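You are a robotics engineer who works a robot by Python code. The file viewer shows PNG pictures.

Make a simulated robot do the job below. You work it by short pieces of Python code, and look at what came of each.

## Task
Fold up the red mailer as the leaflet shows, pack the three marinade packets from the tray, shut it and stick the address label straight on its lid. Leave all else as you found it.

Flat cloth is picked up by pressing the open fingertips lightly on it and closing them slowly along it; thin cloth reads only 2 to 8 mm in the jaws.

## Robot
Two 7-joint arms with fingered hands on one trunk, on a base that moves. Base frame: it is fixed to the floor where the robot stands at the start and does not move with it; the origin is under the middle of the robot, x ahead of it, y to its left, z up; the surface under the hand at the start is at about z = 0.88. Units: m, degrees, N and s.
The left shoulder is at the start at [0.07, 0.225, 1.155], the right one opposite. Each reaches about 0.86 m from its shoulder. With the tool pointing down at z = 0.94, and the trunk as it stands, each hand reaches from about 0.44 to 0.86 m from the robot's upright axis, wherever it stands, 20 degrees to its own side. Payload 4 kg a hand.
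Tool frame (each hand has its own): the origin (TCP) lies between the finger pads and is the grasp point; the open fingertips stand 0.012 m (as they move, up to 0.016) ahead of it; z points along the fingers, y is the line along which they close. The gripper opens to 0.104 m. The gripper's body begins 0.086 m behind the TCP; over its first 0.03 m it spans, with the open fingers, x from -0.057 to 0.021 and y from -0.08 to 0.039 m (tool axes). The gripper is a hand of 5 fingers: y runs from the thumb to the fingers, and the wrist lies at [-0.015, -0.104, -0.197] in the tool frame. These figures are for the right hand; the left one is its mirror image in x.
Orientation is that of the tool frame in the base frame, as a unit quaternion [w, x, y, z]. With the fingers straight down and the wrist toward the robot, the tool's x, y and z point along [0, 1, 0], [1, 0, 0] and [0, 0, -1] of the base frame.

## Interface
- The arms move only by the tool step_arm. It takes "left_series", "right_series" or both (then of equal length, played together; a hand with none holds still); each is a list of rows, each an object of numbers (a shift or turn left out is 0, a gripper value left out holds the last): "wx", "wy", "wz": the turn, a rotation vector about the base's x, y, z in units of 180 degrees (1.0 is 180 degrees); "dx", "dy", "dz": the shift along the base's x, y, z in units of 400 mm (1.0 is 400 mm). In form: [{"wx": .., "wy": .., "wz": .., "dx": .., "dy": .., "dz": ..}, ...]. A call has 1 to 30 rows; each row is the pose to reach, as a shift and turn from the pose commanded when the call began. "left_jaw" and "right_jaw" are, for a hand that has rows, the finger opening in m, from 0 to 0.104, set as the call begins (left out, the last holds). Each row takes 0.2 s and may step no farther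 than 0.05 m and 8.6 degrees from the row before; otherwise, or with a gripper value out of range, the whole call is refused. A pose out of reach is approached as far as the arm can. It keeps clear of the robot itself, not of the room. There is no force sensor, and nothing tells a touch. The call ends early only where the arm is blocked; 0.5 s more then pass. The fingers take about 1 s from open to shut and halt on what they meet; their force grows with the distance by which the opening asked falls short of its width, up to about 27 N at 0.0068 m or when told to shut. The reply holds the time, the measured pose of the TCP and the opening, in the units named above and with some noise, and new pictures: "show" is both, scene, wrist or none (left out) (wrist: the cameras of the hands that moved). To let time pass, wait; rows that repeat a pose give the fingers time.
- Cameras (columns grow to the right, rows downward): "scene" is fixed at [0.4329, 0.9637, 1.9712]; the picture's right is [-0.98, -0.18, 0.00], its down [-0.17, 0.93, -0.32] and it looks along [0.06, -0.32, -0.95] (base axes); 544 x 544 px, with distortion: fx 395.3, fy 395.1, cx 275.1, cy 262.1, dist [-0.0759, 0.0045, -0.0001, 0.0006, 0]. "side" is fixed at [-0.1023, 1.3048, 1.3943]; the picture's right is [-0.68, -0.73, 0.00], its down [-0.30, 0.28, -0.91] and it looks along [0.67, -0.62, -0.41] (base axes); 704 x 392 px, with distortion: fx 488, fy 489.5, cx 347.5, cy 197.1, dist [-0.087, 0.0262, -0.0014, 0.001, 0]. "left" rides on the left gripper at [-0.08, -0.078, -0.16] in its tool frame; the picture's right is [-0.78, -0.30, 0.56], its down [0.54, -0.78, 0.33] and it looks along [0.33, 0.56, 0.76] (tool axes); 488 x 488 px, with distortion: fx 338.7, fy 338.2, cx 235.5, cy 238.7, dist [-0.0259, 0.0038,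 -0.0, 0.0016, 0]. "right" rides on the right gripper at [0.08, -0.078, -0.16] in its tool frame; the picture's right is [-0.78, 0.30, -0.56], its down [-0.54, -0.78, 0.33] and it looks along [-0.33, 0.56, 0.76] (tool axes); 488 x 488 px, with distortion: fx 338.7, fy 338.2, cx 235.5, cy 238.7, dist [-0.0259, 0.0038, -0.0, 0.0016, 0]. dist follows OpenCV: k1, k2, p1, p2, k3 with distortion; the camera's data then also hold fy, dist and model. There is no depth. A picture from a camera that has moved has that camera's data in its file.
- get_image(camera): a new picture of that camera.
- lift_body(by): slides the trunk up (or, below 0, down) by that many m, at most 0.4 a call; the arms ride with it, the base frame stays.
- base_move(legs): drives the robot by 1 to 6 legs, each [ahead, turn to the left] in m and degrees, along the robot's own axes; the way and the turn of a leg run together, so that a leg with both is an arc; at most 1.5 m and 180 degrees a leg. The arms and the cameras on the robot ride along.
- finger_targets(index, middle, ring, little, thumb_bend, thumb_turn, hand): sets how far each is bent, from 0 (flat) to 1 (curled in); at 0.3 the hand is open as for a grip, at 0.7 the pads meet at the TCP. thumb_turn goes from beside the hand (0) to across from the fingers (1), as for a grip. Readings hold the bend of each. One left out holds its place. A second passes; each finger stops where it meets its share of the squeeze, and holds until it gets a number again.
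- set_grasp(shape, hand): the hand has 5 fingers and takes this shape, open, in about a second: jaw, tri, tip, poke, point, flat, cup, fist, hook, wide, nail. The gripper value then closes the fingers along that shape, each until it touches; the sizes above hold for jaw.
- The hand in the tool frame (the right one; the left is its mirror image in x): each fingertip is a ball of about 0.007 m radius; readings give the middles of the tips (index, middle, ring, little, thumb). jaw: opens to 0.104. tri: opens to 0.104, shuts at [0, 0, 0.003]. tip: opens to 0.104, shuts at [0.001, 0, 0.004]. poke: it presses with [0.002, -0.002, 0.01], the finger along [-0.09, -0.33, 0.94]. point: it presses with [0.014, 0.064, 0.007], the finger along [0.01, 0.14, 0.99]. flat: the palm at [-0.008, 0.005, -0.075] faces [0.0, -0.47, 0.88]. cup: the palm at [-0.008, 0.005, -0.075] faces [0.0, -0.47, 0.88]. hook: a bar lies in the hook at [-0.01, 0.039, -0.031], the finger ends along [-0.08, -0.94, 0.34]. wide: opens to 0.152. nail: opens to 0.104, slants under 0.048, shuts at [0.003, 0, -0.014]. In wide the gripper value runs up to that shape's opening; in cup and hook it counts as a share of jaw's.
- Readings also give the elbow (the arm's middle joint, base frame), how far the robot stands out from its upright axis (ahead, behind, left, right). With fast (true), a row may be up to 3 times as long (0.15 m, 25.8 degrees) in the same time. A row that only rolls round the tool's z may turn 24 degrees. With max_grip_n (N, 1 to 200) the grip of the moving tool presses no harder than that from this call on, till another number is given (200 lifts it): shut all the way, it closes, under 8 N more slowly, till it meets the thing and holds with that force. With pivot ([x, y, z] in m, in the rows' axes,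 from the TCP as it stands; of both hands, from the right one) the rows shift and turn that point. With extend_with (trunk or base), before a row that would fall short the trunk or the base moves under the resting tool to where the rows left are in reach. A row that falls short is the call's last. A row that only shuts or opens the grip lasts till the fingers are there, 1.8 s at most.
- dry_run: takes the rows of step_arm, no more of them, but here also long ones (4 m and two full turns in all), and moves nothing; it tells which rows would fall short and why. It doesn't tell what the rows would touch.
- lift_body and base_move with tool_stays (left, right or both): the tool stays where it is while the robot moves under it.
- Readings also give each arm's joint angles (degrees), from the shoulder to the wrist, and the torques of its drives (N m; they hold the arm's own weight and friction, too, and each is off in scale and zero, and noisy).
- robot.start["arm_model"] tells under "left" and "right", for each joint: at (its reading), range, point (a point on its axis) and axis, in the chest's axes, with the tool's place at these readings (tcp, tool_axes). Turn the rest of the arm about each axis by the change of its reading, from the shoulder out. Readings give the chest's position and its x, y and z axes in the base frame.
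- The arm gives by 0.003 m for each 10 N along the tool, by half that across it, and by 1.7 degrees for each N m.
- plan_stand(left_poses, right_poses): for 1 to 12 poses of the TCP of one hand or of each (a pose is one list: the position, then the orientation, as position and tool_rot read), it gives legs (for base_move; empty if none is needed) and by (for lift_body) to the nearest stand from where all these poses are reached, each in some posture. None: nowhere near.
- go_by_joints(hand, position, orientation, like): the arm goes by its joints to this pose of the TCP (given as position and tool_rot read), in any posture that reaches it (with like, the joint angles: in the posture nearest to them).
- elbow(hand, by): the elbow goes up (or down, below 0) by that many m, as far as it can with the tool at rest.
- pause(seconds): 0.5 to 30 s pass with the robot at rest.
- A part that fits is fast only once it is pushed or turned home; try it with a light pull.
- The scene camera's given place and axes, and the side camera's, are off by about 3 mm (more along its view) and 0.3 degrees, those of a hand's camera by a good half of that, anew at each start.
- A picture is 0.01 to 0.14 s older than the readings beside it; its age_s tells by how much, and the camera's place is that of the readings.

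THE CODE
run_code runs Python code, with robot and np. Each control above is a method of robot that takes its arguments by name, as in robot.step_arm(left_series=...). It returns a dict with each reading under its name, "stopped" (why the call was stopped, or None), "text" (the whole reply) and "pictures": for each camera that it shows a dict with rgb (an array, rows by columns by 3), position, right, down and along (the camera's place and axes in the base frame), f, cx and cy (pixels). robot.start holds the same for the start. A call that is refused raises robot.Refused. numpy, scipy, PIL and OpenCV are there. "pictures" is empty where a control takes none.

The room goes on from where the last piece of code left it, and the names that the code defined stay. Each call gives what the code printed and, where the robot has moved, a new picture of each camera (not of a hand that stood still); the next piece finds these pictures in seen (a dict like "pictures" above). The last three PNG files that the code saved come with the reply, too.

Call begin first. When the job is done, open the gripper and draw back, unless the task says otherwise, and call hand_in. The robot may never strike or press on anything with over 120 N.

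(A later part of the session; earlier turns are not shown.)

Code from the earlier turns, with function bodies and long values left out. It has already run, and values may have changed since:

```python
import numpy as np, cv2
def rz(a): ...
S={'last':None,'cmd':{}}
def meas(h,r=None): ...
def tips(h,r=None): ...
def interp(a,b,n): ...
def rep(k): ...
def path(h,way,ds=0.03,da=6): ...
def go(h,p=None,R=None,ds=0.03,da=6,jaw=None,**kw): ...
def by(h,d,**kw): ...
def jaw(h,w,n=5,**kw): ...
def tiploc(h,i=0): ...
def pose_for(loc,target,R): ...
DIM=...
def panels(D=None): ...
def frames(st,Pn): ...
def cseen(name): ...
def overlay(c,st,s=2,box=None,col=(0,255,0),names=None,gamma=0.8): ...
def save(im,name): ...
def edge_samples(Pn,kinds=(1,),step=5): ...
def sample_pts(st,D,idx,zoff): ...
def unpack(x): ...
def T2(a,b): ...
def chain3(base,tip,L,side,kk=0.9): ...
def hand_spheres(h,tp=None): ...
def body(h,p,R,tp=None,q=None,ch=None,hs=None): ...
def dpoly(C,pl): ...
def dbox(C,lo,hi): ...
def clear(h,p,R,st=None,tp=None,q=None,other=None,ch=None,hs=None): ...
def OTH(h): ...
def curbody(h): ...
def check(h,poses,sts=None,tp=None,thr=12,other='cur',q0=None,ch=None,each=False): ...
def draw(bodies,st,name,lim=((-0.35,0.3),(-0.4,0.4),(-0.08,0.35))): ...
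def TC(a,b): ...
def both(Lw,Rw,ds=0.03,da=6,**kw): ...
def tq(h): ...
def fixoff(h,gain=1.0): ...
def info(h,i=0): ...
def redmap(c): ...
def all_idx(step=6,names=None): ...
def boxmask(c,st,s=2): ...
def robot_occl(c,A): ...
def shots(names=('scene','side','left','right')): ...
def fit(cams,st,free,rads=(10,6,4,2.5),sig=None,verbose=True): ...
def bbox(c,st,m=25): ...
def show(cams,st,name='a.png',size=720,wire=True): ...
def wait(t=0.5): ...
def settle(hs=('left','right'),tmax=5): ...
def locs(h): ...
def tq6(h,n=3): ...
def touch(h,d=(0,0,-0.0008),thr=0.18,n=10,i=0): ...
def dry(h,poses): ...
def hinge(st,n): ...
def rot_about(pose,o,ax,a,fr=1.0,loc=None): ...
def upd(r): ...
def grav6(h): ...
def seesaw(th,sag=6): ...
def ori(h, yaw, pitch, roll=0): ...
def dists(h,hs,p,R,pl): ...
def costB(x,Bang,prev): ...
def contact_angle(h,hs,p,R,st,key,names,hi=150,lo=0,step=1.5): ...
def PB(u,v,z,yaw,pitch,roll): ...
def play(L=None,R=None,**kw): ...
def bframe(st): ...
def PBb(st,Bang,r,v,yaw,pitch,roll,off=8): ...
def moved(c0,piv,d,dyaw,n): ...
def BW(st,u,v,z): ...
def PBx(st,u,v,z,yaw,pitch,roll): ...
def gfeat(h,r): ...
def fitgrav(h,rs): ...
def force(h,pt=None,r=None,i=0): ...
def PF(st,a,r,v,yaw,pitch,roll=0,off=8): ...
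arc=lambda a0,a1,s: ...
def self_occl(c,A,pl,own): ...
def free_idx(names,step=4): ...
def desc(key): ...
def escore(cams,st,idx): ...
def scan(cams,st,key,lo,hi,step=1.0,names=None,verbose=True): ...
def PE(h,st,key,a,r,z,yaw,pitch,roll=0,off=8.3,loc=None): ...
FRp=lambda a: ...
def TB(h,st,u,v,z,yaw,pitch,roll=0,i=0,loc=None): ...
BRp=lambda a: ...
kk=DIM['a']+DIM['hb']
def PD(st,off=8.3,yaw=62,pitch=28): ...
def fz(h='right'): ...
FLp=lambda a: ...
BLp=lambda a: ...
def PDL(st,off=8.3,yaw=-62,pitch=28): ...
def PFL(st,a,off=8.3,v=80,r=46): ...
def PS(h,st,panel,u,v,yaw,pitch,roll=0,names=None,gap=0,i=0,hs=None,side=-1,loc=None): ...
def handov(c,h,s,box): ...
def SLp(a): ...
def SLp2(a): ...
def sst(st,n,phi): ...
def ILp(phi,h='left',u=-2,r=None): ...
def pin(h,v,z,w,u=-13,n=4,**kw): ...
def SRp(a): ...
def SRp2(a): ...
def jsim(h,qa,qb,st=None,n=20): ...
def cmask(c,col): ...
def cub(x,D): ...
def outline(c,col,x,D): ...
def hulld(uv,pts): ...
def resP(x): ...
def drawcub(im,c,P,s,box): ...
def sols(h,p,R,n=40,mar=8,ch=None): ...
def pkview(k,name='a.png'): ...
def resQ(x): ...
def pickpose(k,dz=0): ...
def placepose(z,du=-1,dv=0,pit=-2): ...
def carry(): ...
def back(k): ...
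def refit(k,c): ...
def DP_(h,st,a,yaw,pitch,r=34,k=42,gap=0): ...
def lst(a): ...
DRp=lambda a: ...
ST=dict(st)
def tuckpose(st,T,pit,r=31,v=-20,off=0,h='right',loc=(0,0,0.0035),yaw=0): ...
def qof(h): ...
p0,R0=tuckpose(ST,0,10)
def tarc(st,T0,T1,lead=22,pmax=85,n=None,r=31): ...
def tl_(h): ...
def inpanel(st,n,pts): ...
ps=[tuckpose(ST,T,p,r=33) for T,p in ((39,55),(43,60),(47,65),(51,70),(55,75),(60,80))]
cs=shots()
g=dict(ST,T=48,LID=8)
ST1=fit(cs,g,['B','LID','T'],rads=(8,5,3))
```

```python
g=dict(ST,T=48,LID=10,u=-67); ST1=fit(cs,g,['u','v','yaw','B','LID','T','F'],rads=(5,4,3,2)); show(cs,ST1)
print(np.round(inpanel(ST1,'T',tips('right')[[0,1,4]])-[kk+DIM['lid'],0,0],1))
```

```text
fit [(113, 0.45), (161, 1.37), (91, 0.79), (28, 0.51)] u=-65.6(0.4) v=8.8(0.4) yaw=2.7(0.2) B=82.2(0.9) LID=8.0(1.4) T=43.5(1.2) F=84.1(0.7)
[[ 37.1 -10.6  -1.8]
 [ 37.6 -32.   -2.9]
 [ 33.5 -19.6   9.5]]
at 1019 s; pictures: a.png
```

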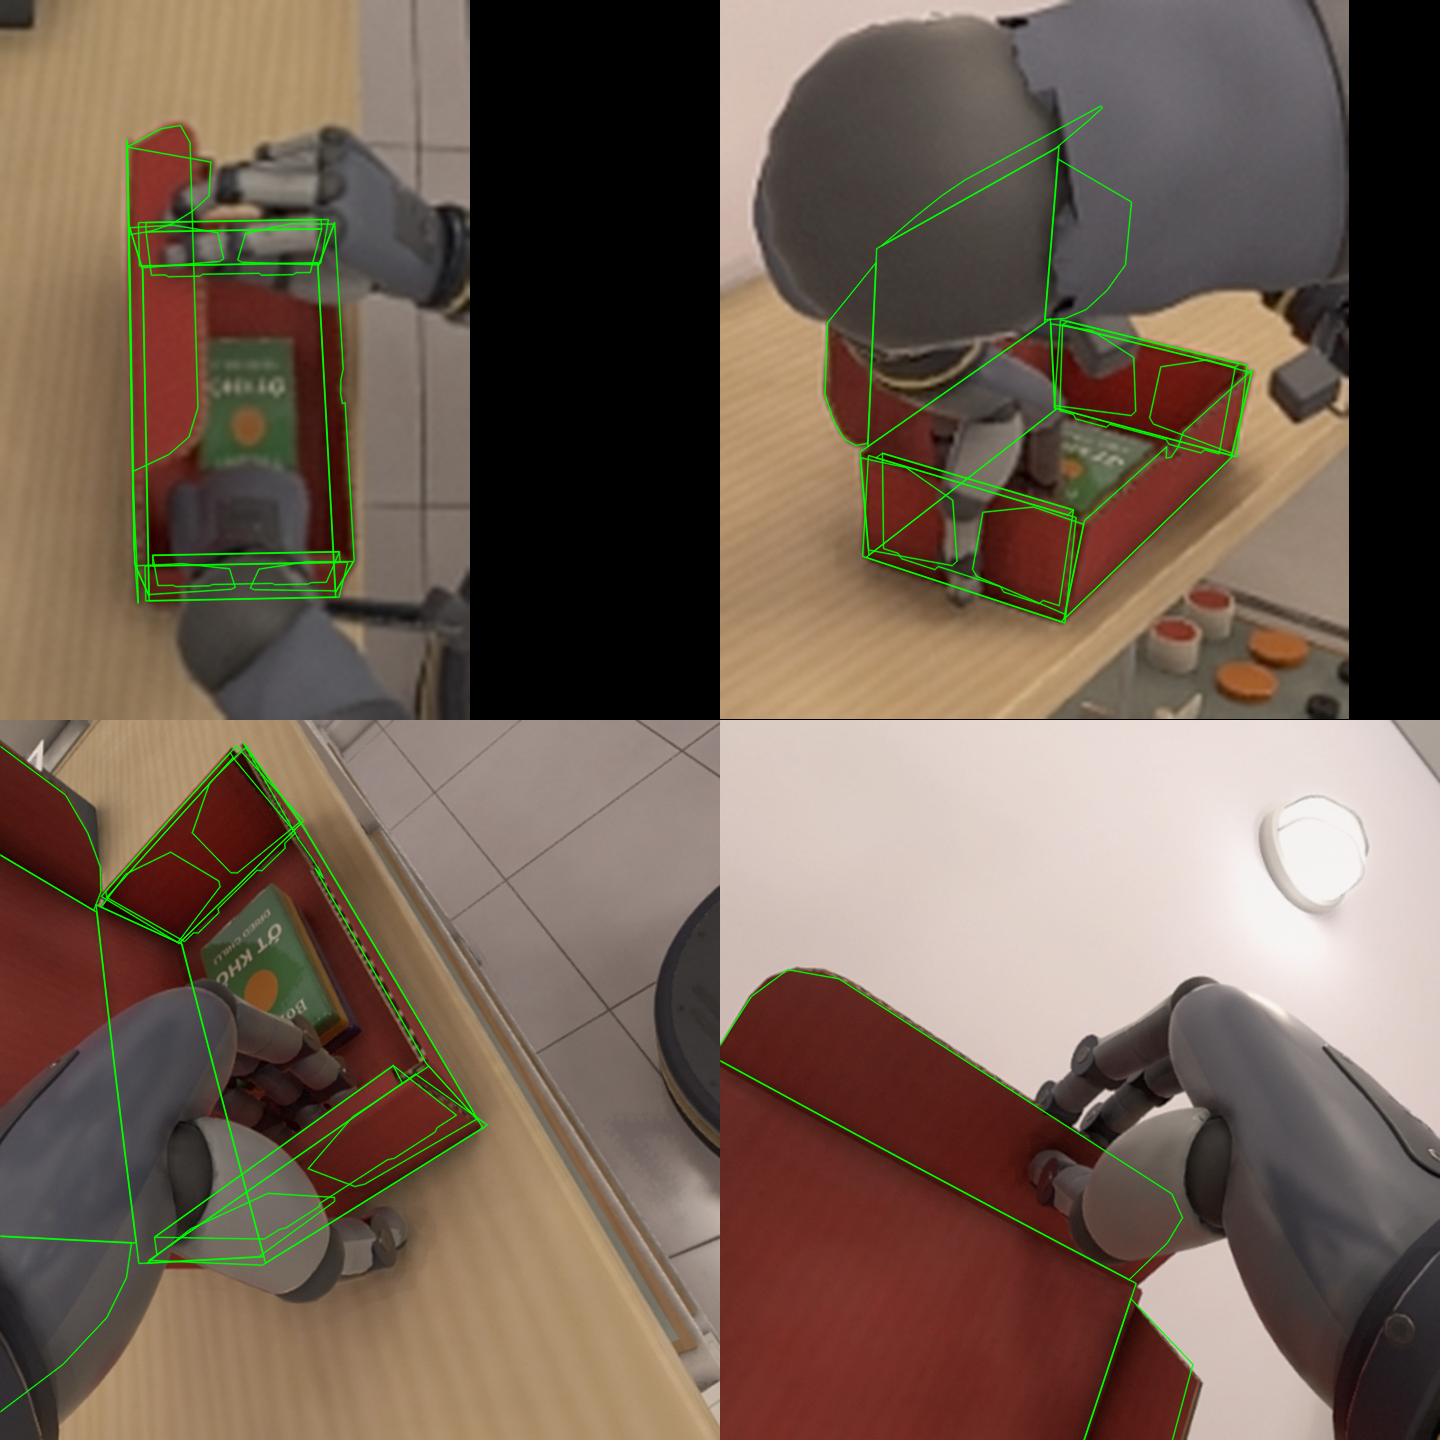

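```python
o,ax=hinge(ST1,'T'); print(np.round(o*1000,1),np.round(ax,3))
c0=S['cmd']['right']; lc=np.array([0,0.002,0.002])
# check the sense of the axis
t1=rot_about(c0,o,ax,10,fr=0.2,loc=lc); print(np.round((t1[0]-c0[0])*1000,1))
ps=[rot_about(c0,o,ax,a,fr=0.3,loc=lc) for a in (4,8,12,16,20,25)]
_=check('right',ps,dict(ST1,T=75),thr=30); dry('right',ps)
```

```text
[ -1.7  11.8 169.9] [ 0.047 -0.999  0.   ]
[-3.1 -0.1 -4.4]
right ik 0.0001 q [  51   19 -105  101  -77 -101  102] {'LID': (22.7, 'tT', 0), 'T': (-7.7, 'tT', 3)}
dry: every row is in reach
right fingertips at the last pose, as now bent (base frame): [[0.503, 0.476, 1.066], [0.507, 0.456, 1.067], [0.441, 0.432, 1.057], [0.438, 0.419, 1.055], [0.501, 0.467, 1.055]]
at 1019 s; pictures: scene, side
```

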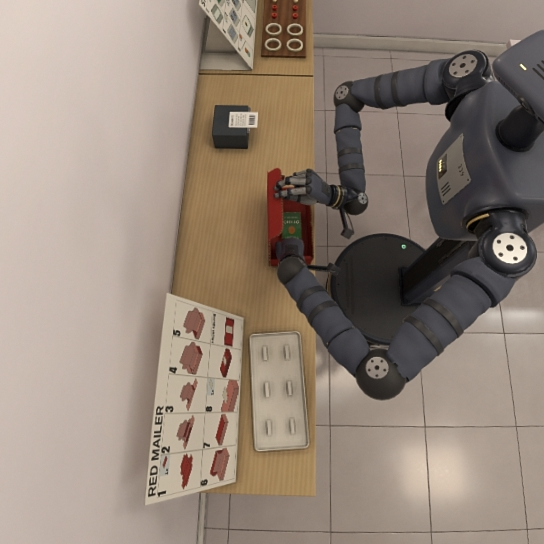

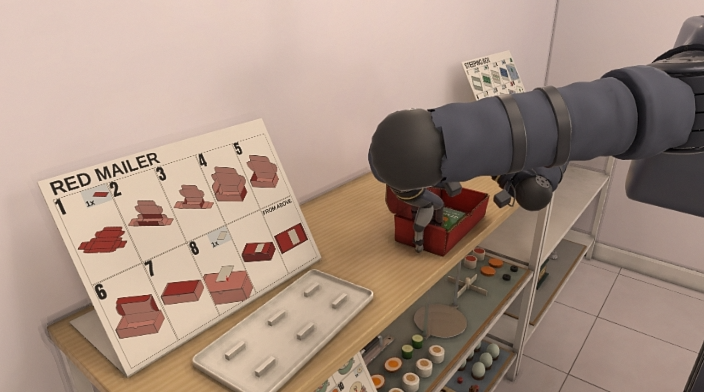

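```python
play(R=ps); info('right'); info('left'); print(tl_('right'))
cs=shots(); g=dict(ST1,T=72); ST2=fit(cs,g,['u','v','yaw','B','LID','T','F'],rads=(5,4,3,2)); show(cs,ST2)
print(np.round(inpanel(ST2,'T',tips('right')[[0,1,4]])-[kk+DIM['lid'],0,0],1))
```

```text
right p [-34.5  -9.2 181. ] err [-2.4  2.1  4.2] ang [ 0.3 -0.4  0.4] w 0.0058 q [  47   20 -101  102  -80  -98  102]
right tip [-31.6  -2.2 188.5] loc [7.  7.5 2.7] err [-2.4  2.1  4.2] tq [ 9.42 -0.52  2.71  3.95  0.43 -0.35  0.11]
left tip [-86.9  88.9  11.5] loc [-6.3 24.6  3.8] err [ 0.1 -1.1  7.8] tq [11.29  1.8  -0.1   0.52 -0.41 -0.56 -0.24]
[[7.0, 7.5, 2.7], [-8.1, 9.4, 3.3], [-0.3, -3.6, -0.2]]
fit [(120, 0.52), (137, 1.45), (82, 1.4), (24, 0.52)] u=-65.3(0.4) v=8.7(0.4) yaw=2.7(0.2) B=82.6(0.9) LID=7.5(1.5) T=63.4(1.0) F=84.0(0.7)
[[ 36.  -12.5  -2.7]
 [ 36.5 -27.6  -4.4]
 [ 34.1 -19.6   8.8]]
at 1020 s; pictures: scene, right, side, a.png
```

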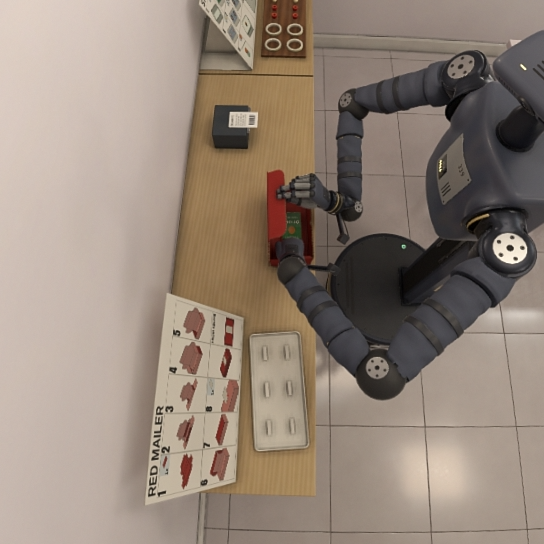

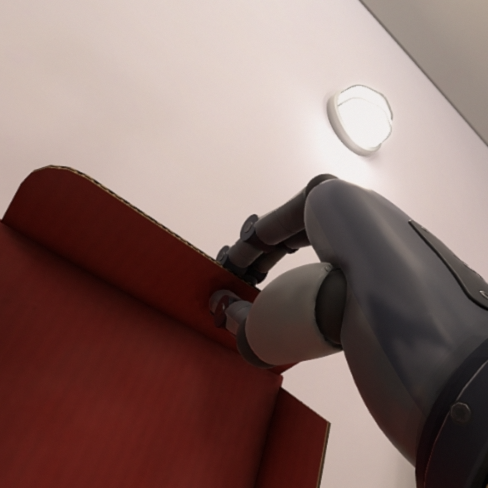

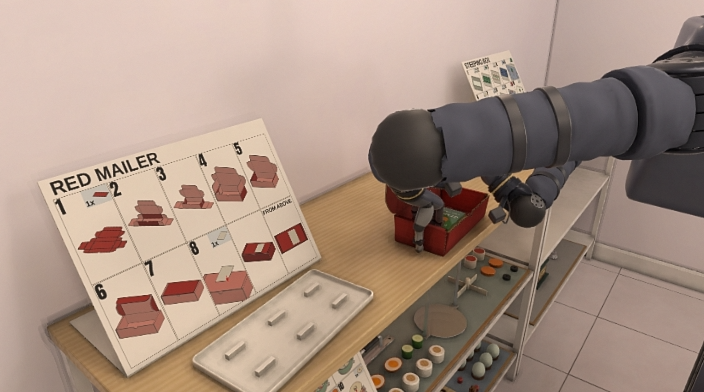

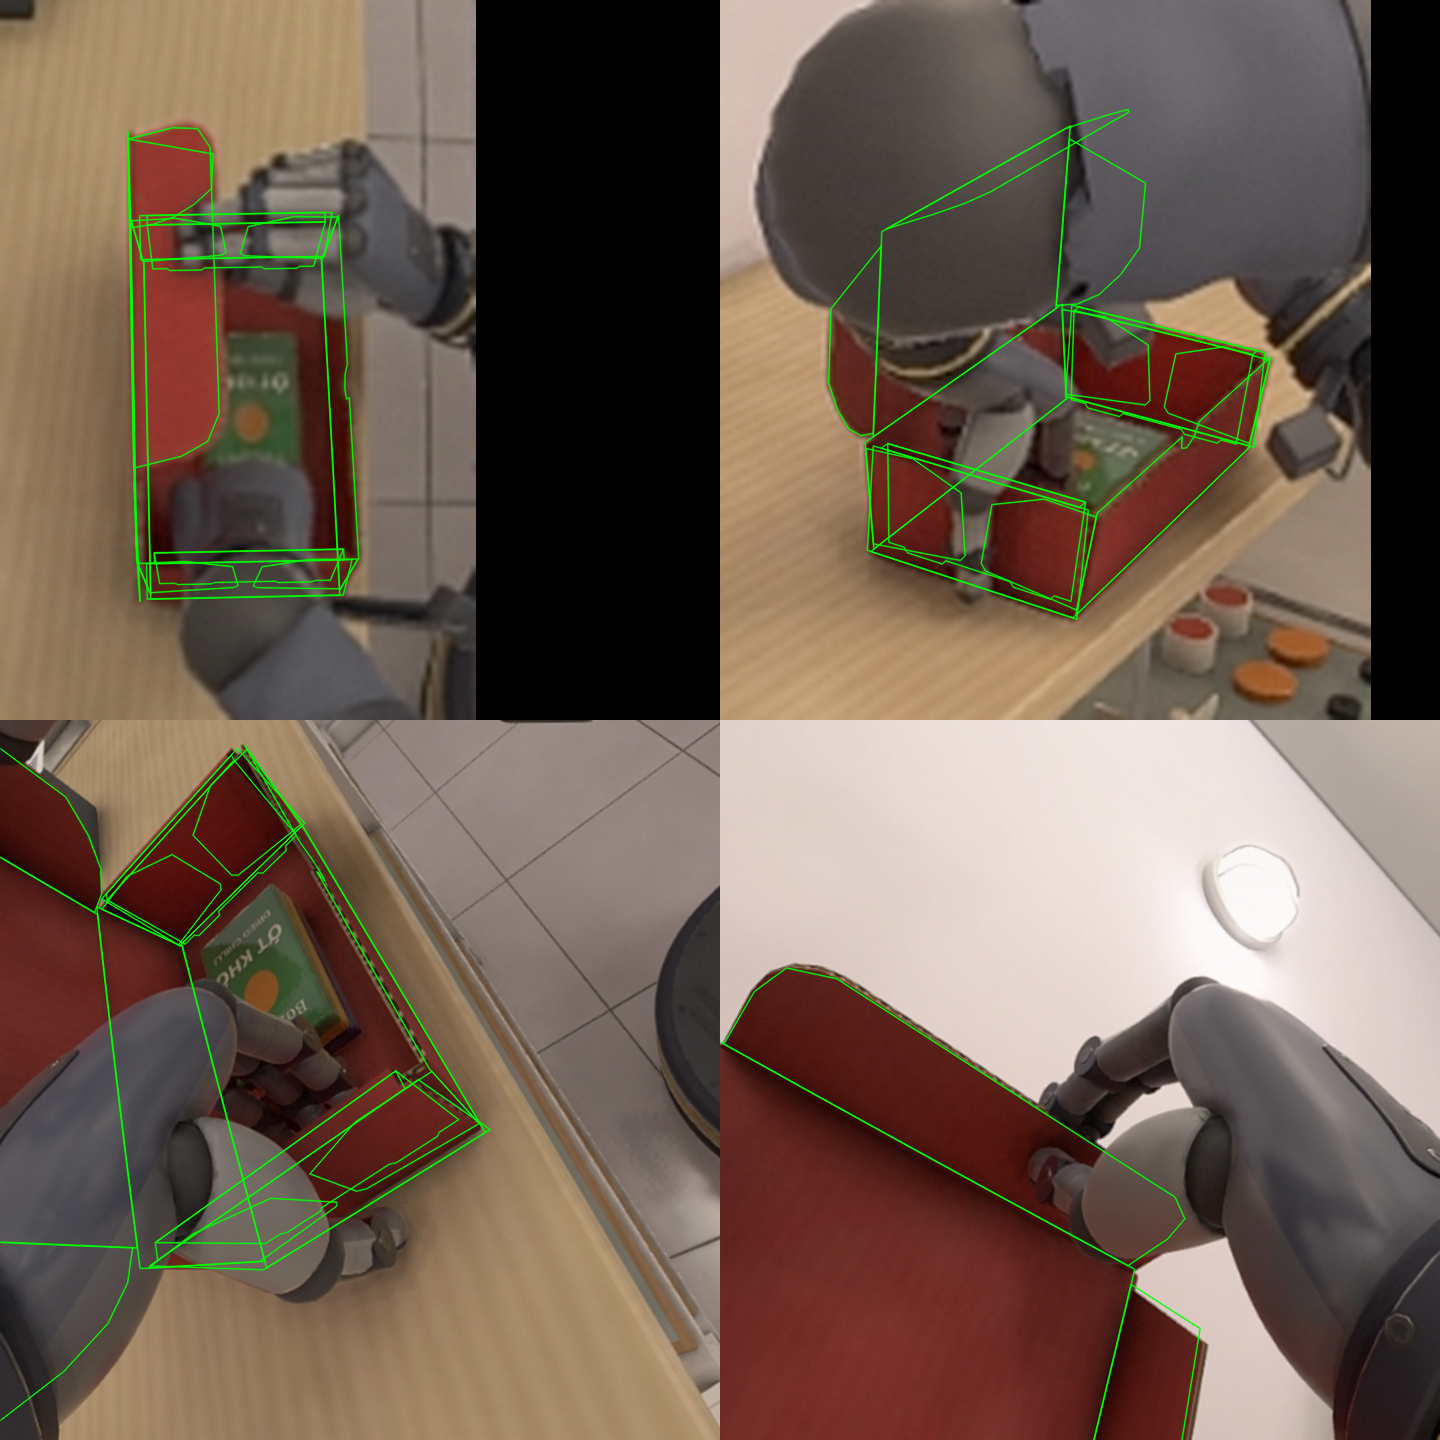

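```python
o,ax=hinge(ST2,'T'); c0=S['cmd']['right']
ps=[rot_about(c0,o,ax,a,fr=0.0,loc=lc) for a in (4,8,12,16,20,25,29)]
_=check('right',ps,dict(ST2,T=97),thr=45); dry('right',ps); print(np.round(ps[-1][0]*1000,1))
```

```text
right ik 0.0 q [  46   20 -101   99  -80  -98  104] {'F': (30.6, 'wr', 6), 'LID': (21.1, 'mT', 6), 'T': (-7.1, 't3', 0)}
dry: every row is in reach
right fingertips at the last pose, as now bent (base frame): [[0.503, 0.474, 1.05], [0.505, 0.458, 1.051], [0.44, 0.432, 1.041], [0.437, 0.419, 1.039], [0.501, 0.467, 1.039]]
[-32.6 -11.3 161.2]
at 1020 s; pictures: scene, side
```

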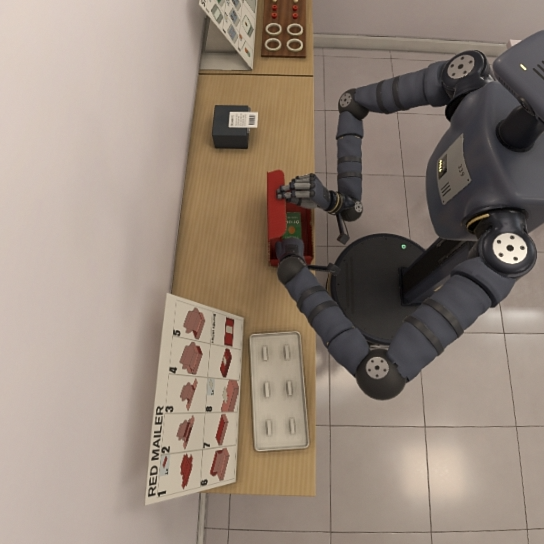

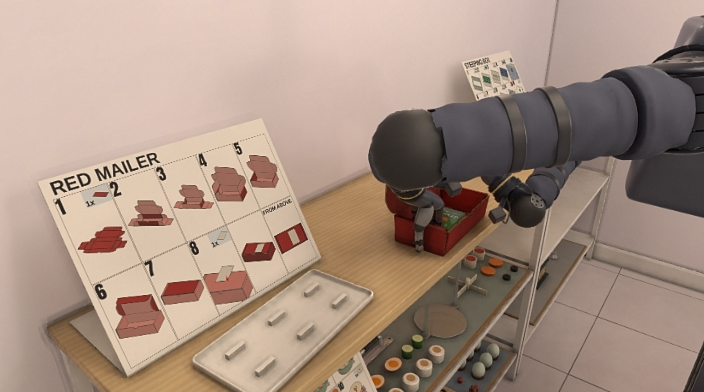

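```python
play(R=ps); info('right'); info('left'); print(tl_('right'))
cs=shots(); g=dict(ST2,T=92); ST3=fit(cs,g,['u','v','yaw','B','LID','T','F'],rads=(5,4,3,2)); show(cs,ST3)
print(np.round(inpanel(ST3,'T',tips('right')[[0,1,4]])-[kk+DIM['lid'],0,0],1))
```

```text
right p [-35.8 -10.8 164.6] err [-3.2  0.5  3.4] ang [ 0.2 -0.6  0.6] w 0.0047 q [  46   20 -101   99  -81  -98  104]
right tip [-32.2  -3.9 171.8] loc [6.9 7.3 3.5] err [-3.2  0.5  3.4] tq [ 8.75 -1.88  2.29  3.73  0.42  0.    0.05]
left tip [-86.8  88.6  11.5] loc [-6.3 24.6  3.8] err [ 0.3 -1.5  7.8] tq [11.4   2.09 -0.02  0.42 -0.39 -0.64 -0.29]
[[6.9, 7.3, 3.5], [-6.1, 8.1, 2.4], [0.5, -5.4, 1.1]]
fit [(113, 0.43), (131, 1.45), (78, 0.93), (16, 1.2)] u=-65.2(0.4) v=7.2(0.7) yaw=3.0(0.2) B=80.0(1.0) LID=9.7(1.6) T=94.2(0.8) F=84.3(0.8)
[[ 34.6 -12.8  -4.7]
 [ 35.9 -25.8  -5.5]
 [ 38.4 -19.    7.8]]
at 1022 s; pictures: scene, right, side, a.png
```

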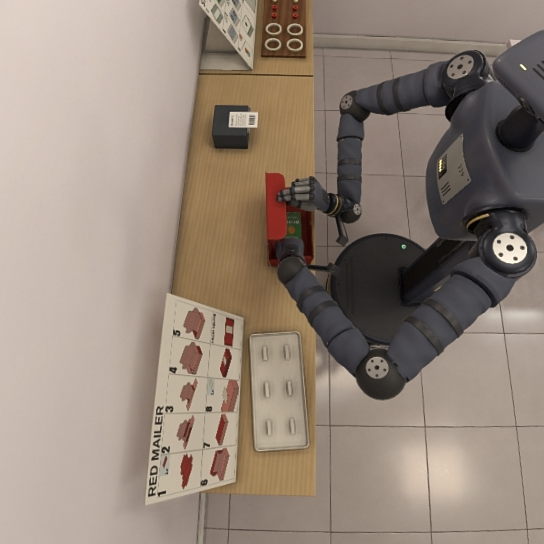

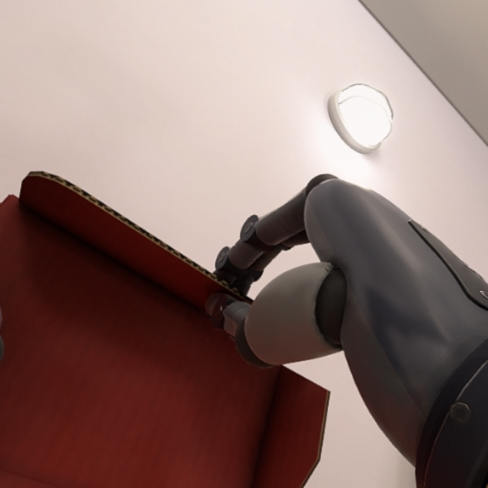

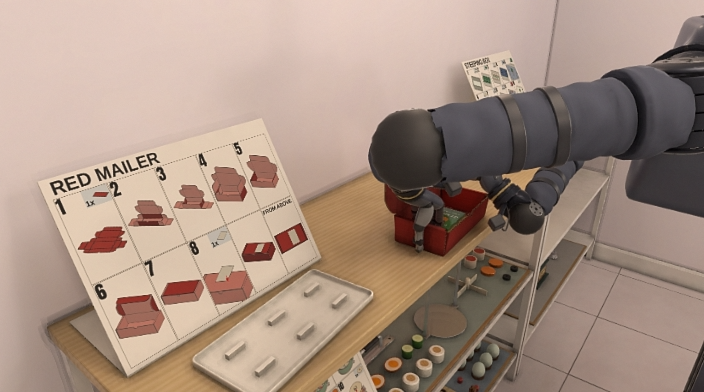

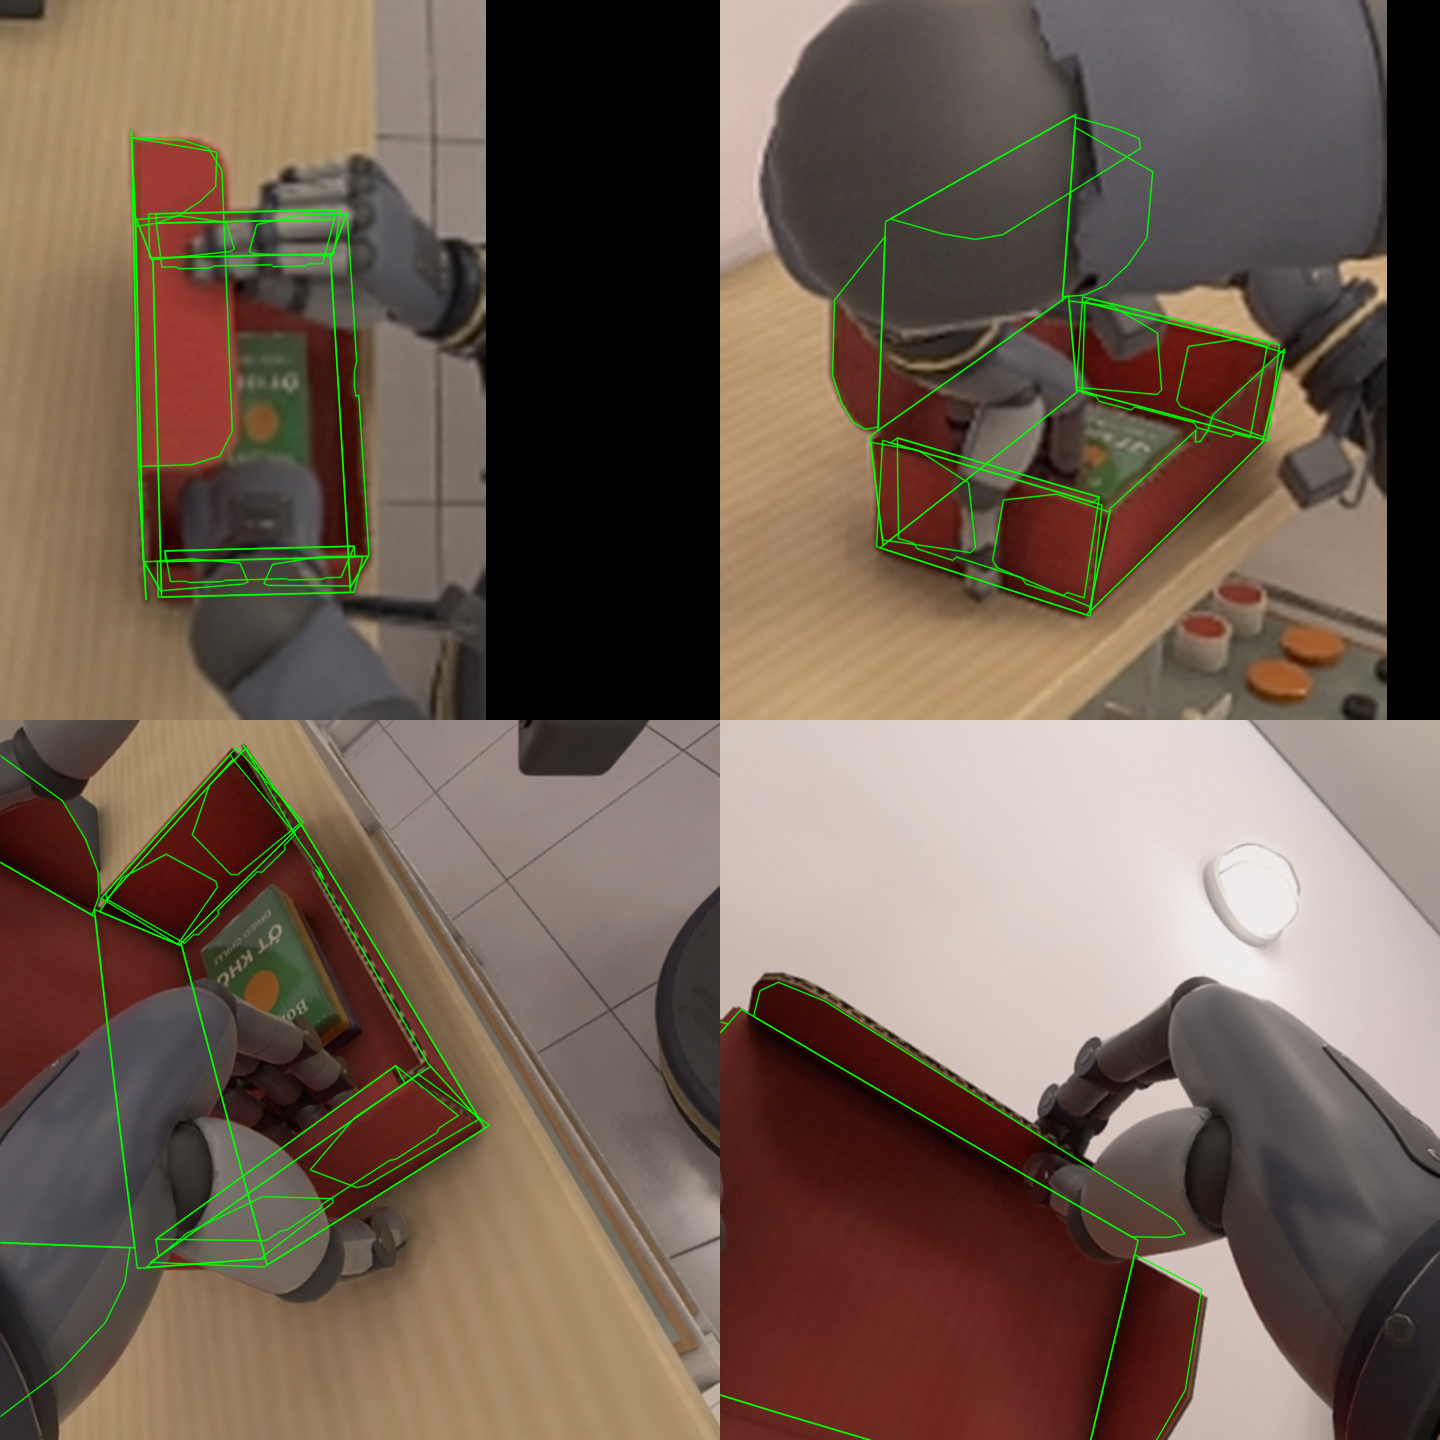

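```python
wait(3)
jaw('right',0.03,n=4); by('right',(0,0,0.012),quiet=True); jaw('right',0.05,n=3)
by('right',(-0.05,0,0.02))
wait(1)
cs=shots(); g=dict(ST3,T=68,LID=6,B=81); ST4=fit(cs,g,['u','v','yaw','B','LID','T','F'],rads=(8,5,4,3,2)); show(cs,ST4)
```

```text
right p [-82.  -11.3 194.4] err [ 0.7 -0.   1.2] ang [-0.1  0.3  0.2] w 0.0476 q [  42   22 -100  111  -85  -98   93]
fit [(132, 0.61), (151, 1.78), (89, 0.61), (24, 0.91)] u=-64.7(0.3) v=8.5(0.4) yaw=2.9(0.2) B=81.5(1.1) LID=7.8(1.8) T=68.9(1.0) F=83.2(0.7)
at 1031 s; pictures: scene, right, side, a.png
```

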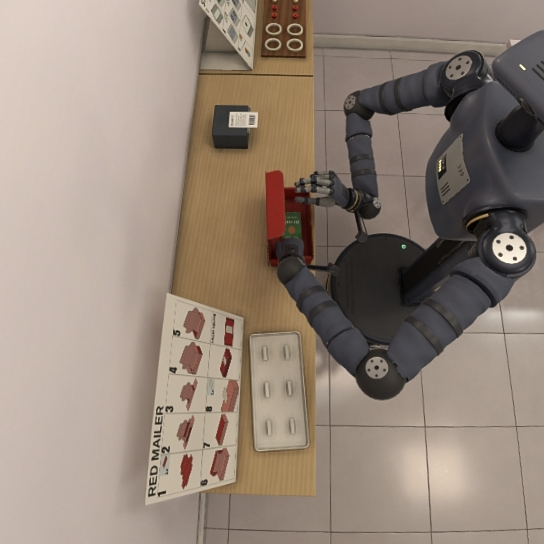

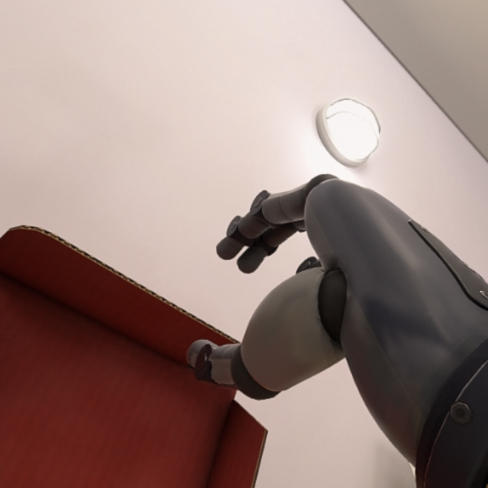

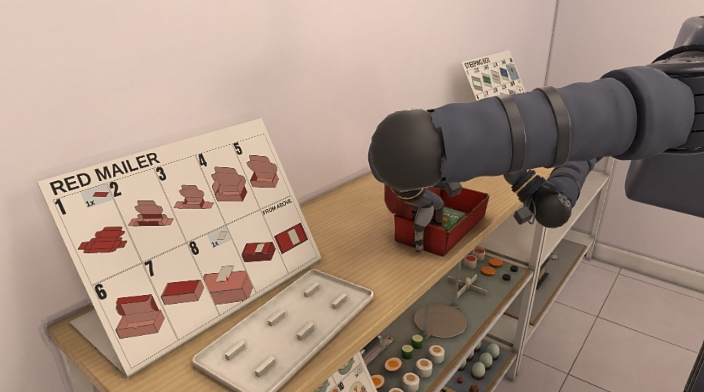

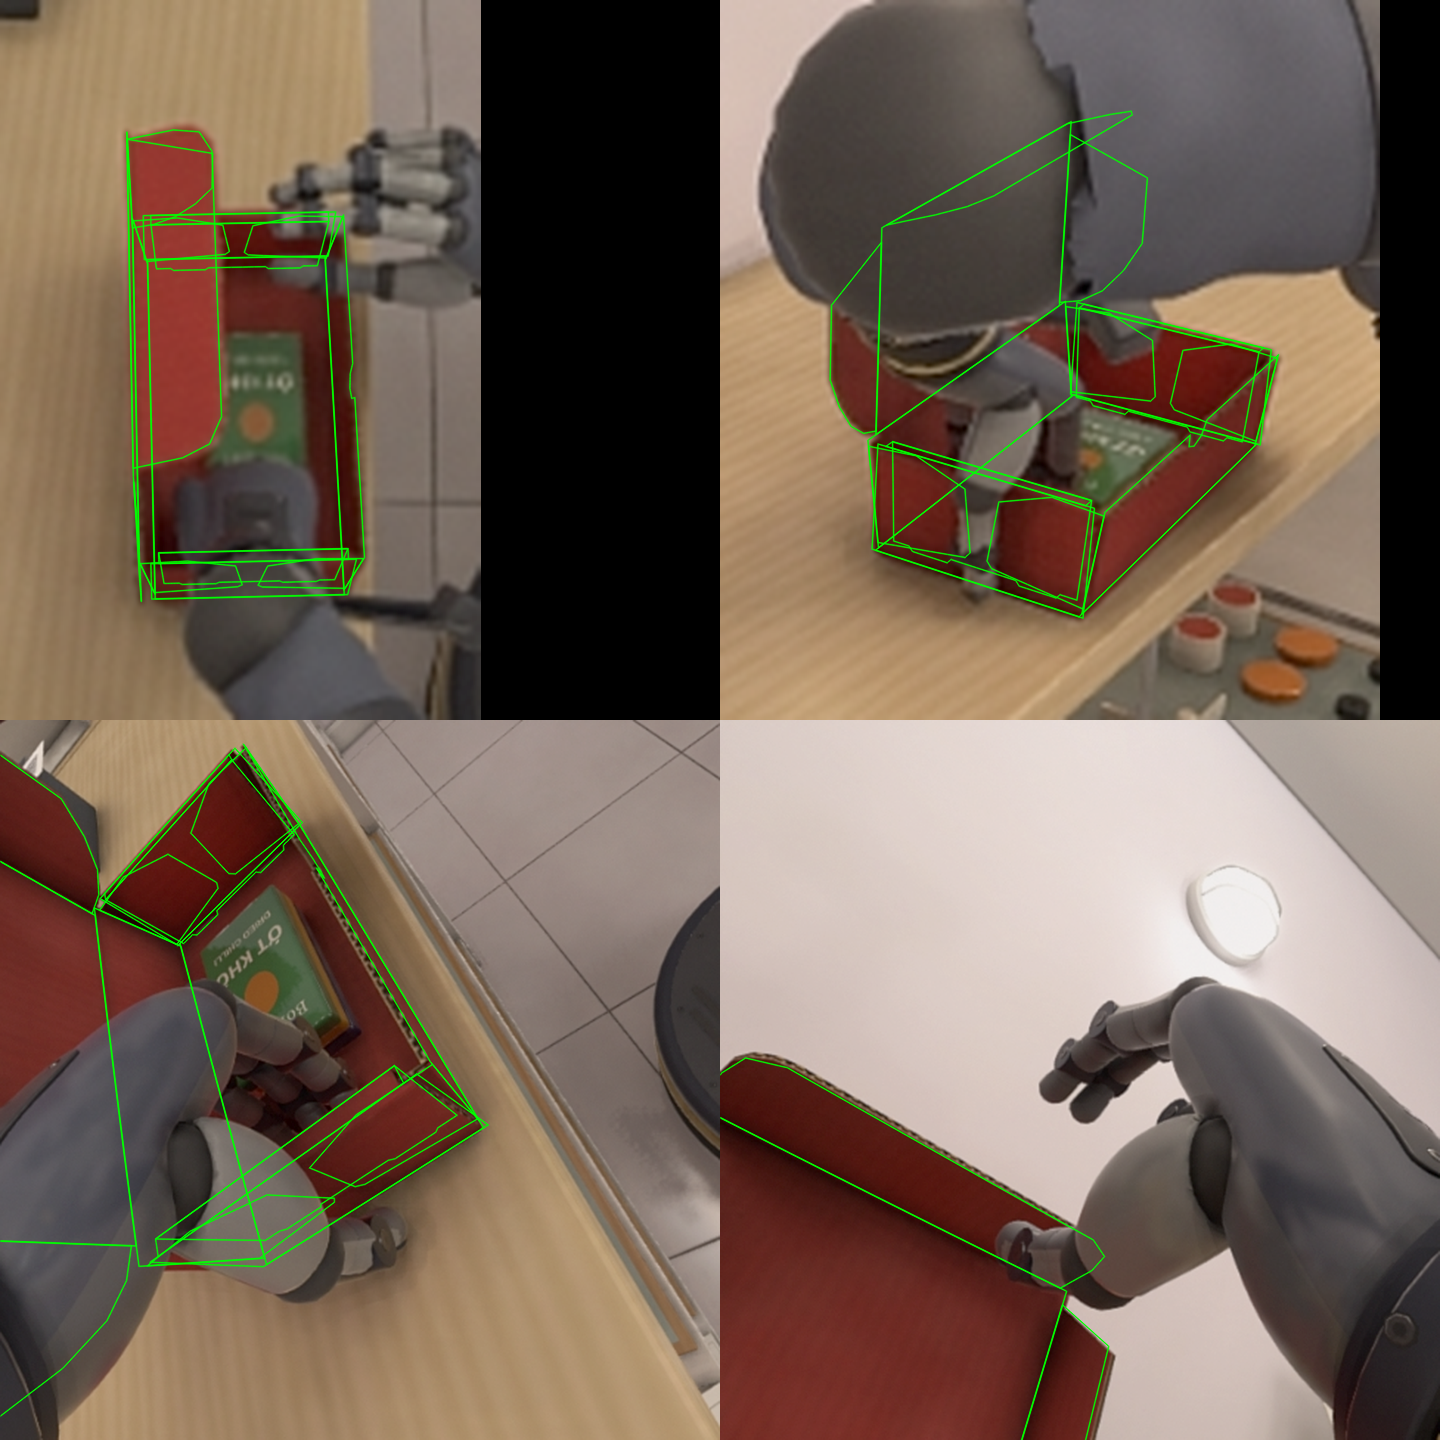

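```python
ST=dict(ST4); ST['B']=81.5; ST['LID']=7.0
c0=S['cmd']['left']
wayL=[(c0[0]+[0,0,0.012],c0[1]),(c0[0]+[-0.002,0,0.05],c0[1]),(c0[0]+[-0.012,0,0.08],c0[1]),(c0[0]+[-0.025,0.04,0.10],c0[1]),(c0[0]+[-0.02,0.11,0.10],c0[1])]
aL=path('left',wayL,0.02,6); _=check('left',aL,ST,thr=30); dry('left',aL)
```

```text
left ik 0.0001 q [  89   66 -102  109  114  -56  -57] {'table': (8.3, 'iT', 0), 'base': (5.2, 'iT', 0), 'B': (22.1, 'lT', 0), 'LID': (21.6, 'palm', 0), 'T': (-3.5, 'palm', 4), 'FL': (13.7, 'tT', 0), 'BL': (18.5, 'tT', 0), 'SL': (11.1, 'tT', 0), 'PL': (12.7, 'tT', 2), 'IL': (15.0, 'iT', 0), 'DL': (22.6, 'palm', 0)}
dry: every row is in reach
left fingertips at the last pose, as now bent (base frame): [[0.396, 0.666, 0.983], [0.412, 0.669, 0.984], [0.429, 0.671, 0.986], [0.445, 0.67, 0.999], [0.394, 0.715, 0.986]]
at 1031 s; pictures: scene, side
```

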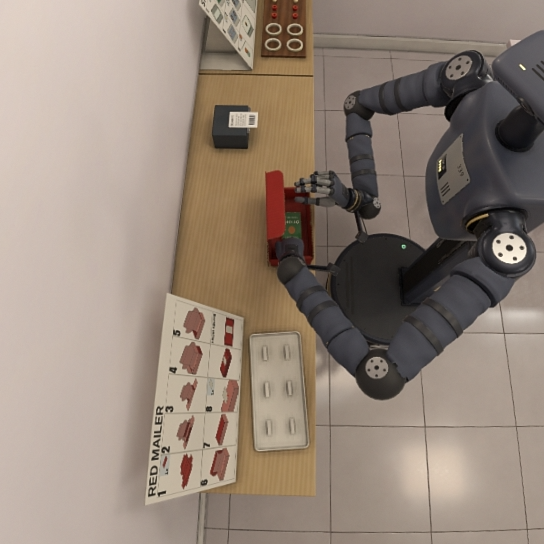

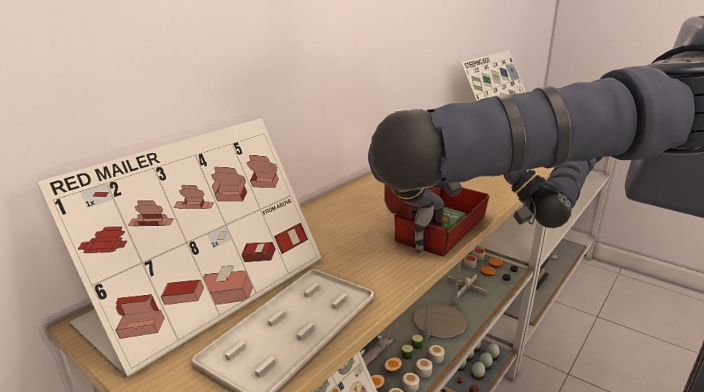

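```python
Rl=lambda pit: rz(ST['yaw'])@ori('left',-90,pit)
wayL=[(c0[0]+[0,0,0.014],c0[1]),(c0[0]+[-0.018,0,0.025],Rl(0)),(c0[0]+[-0.022,0,0.05],Rl(8)),(c0[0]+[-0.028,0,0.078],Rl(14)),(c0[0]+[-0.032,0.04,0.085],Rl(16)),(c0[0]+[-0.02,0.11,0.095],Rl(18))]
aL=path('left',wayL,0.02,6); _=check('left',aL,ST,thr=30); dry('left',aL)
```

```text
left ik 0.0001 q [ 71  72 -89 103 138 -52 -83] {'table': (10.3, 'iT', 0), 'base': (7.2, 'iT', 0), 'F': (15.7, 'iT', 4), 'B': (22.4, 'lT', 0), 'LID': (21.7, 'palm', 0), 'T': (16.8, 'palm', 6), 'FL': (13.7, 'tT', 0), 'BL': (18.6, 'tT', 0), 'SL': (11.2, 'tT', 0), 'PL': (12.8, 'tT', 5), 'IL': (13.8, 'l2', 2), 'DL': (22.7, 'palm', 0)}
dry: every row is in reach
left fingertips at the last pose, as now bent (base frame): [[0.397, 0.666, 0.987], [0.413, 0.669, 0.988], [0.43, 0.673, 0.989], [0.444, 0.677, 1.003], [0.393, 0.713, 0.972]]
at 1031 s; pictures: scene, side
```

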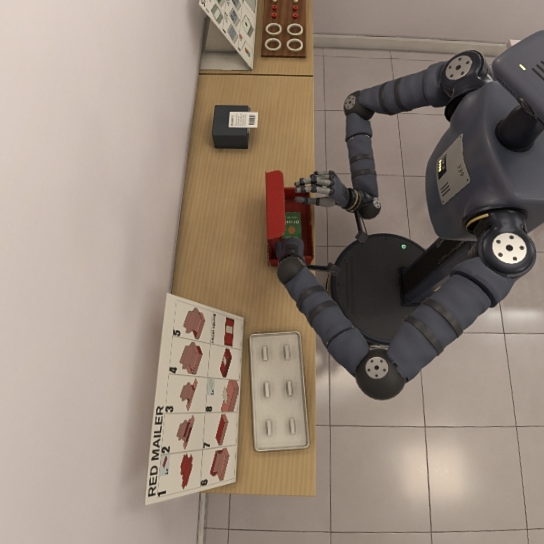

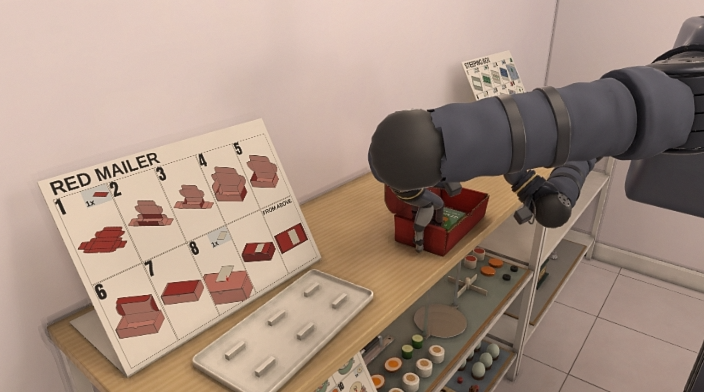

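```python
play(L=aL)
jaw('right',0.066,n=3)
def holdR(z,du=-1.5,dv=0,pit=0):
    R_=rz(ST['yaw'])@ori('right',0,pit); return (pose_for(np.array([0,0,0.0036]),BW(ST,du,dv,z),R_),R_)
wayR=[holdR(160,-50,-10,60),holdR(115,-35,-5,30),holdR(85,-12,0,12),holdR(55,-2,0,4)]
aR=path('right',wayR,0.03,6); _=check('right',aR+interp(aR[-1],holdR(11.5),4),ST,thr=30); dry('right',aR+interp(aR[-1],holdR(11.5),4))
```

```text
left p [-103.2  225.3  103.9] err [-2.   0.8  0.5] ang [-0.  -0.3  0.2] w 0.0335 q [ 71  73 -89 104 138 -52 -82]
right ik 0.0002 q [ 36  14 -64 108   6 -94  62] {'table': (4.0, 'iT', 18), 'base': (0.9, 'iT', 18), 'F': (2.4, 't3', 18), 'B': (2.6, 'm2', 18), 'LID': (4.8, 'm2', 17), 'T': (8.6, 'm1', 12)}
dry: every row is in reach
right fingertips at the last pose, as now bent (base frame): [[0.502, 0.498, 0.892], [0.505, 0.481, 0.892], [0.462, 0.456, 0.951], [0.464, 0.444, 0.958], [0.424, 0.474, 0.893]]
at 1036 s; pictures: scene, right, left, side
```

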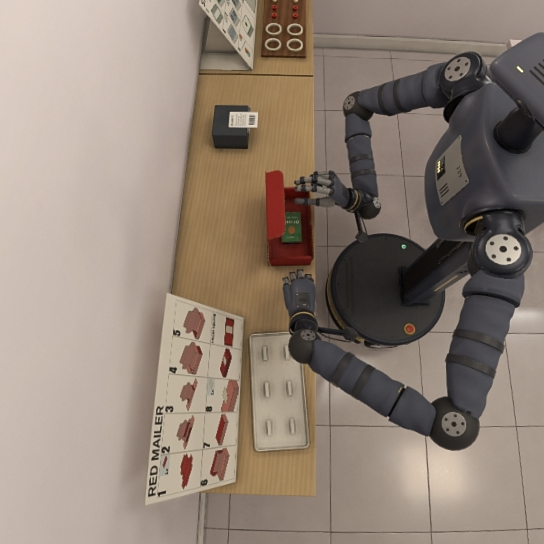

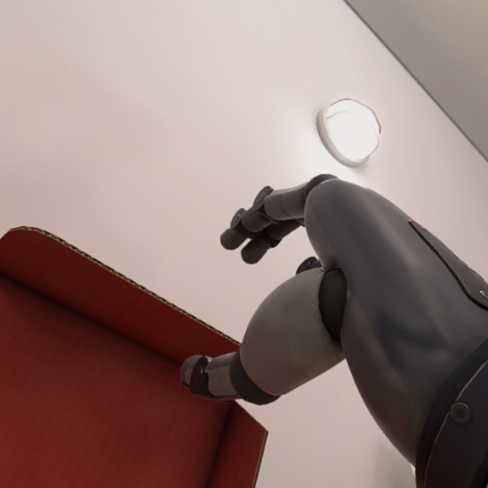

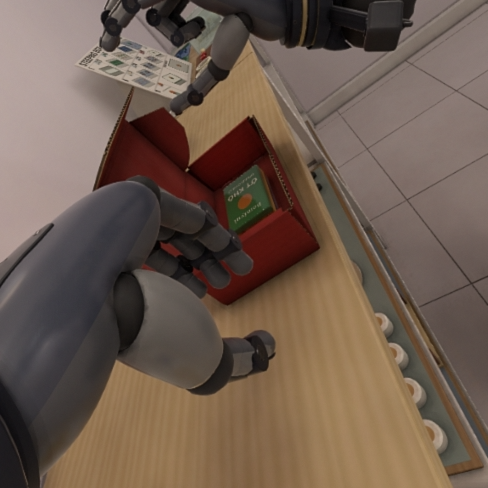

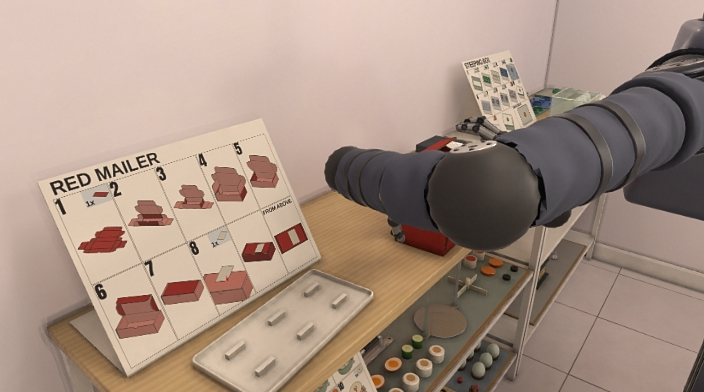

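```python
jaw('right',0.062,n=2)
wayR=[holdR(160,-52,-10,60),holdR(115,-38,-5,30),holdR(80,-14,0,12),holdR(50,-4,0,4)]
aR=path('right',wayR,0.03,6); _=check('right',aR,ST,thr=30)
play(R=aR); fixoff('right')
cs=shots(); ST1=fit(cs,ST,['u','v','yaw','B','LID','T','F','DL'],rads=(4,3,2)); show(cs,ST1)
```

```text
right ik 0.0 q [ 38  14 -63 114   4 -98  63] {'F': (7.2, 't3', 14), 'B': (14.3, 'm3', 14), 'LID': (10.6, 'm2', 14), 'T': (13.2, 'm1', 12)}
right p [-69.7   8.5  55.8] err [-0.8  0.2  2.2] ang [-0.1  0.1 -0.1] w 0.062 q [ 38  14 -63 114   4 -98  63]
fit [(187, 0.35), (36, 0.55), (66, 1.74), (68, 0.48)] u=-67.5(0.2) v=9.9(0.2) yaw=2.8(0.2) B=76.6(0.6) LID=13.7(0.9) T=71.8(6.4) F=87.4(1.1) DL=5.4(2.6)
at 1040 s; pictures: scene, right, side, a.png
```

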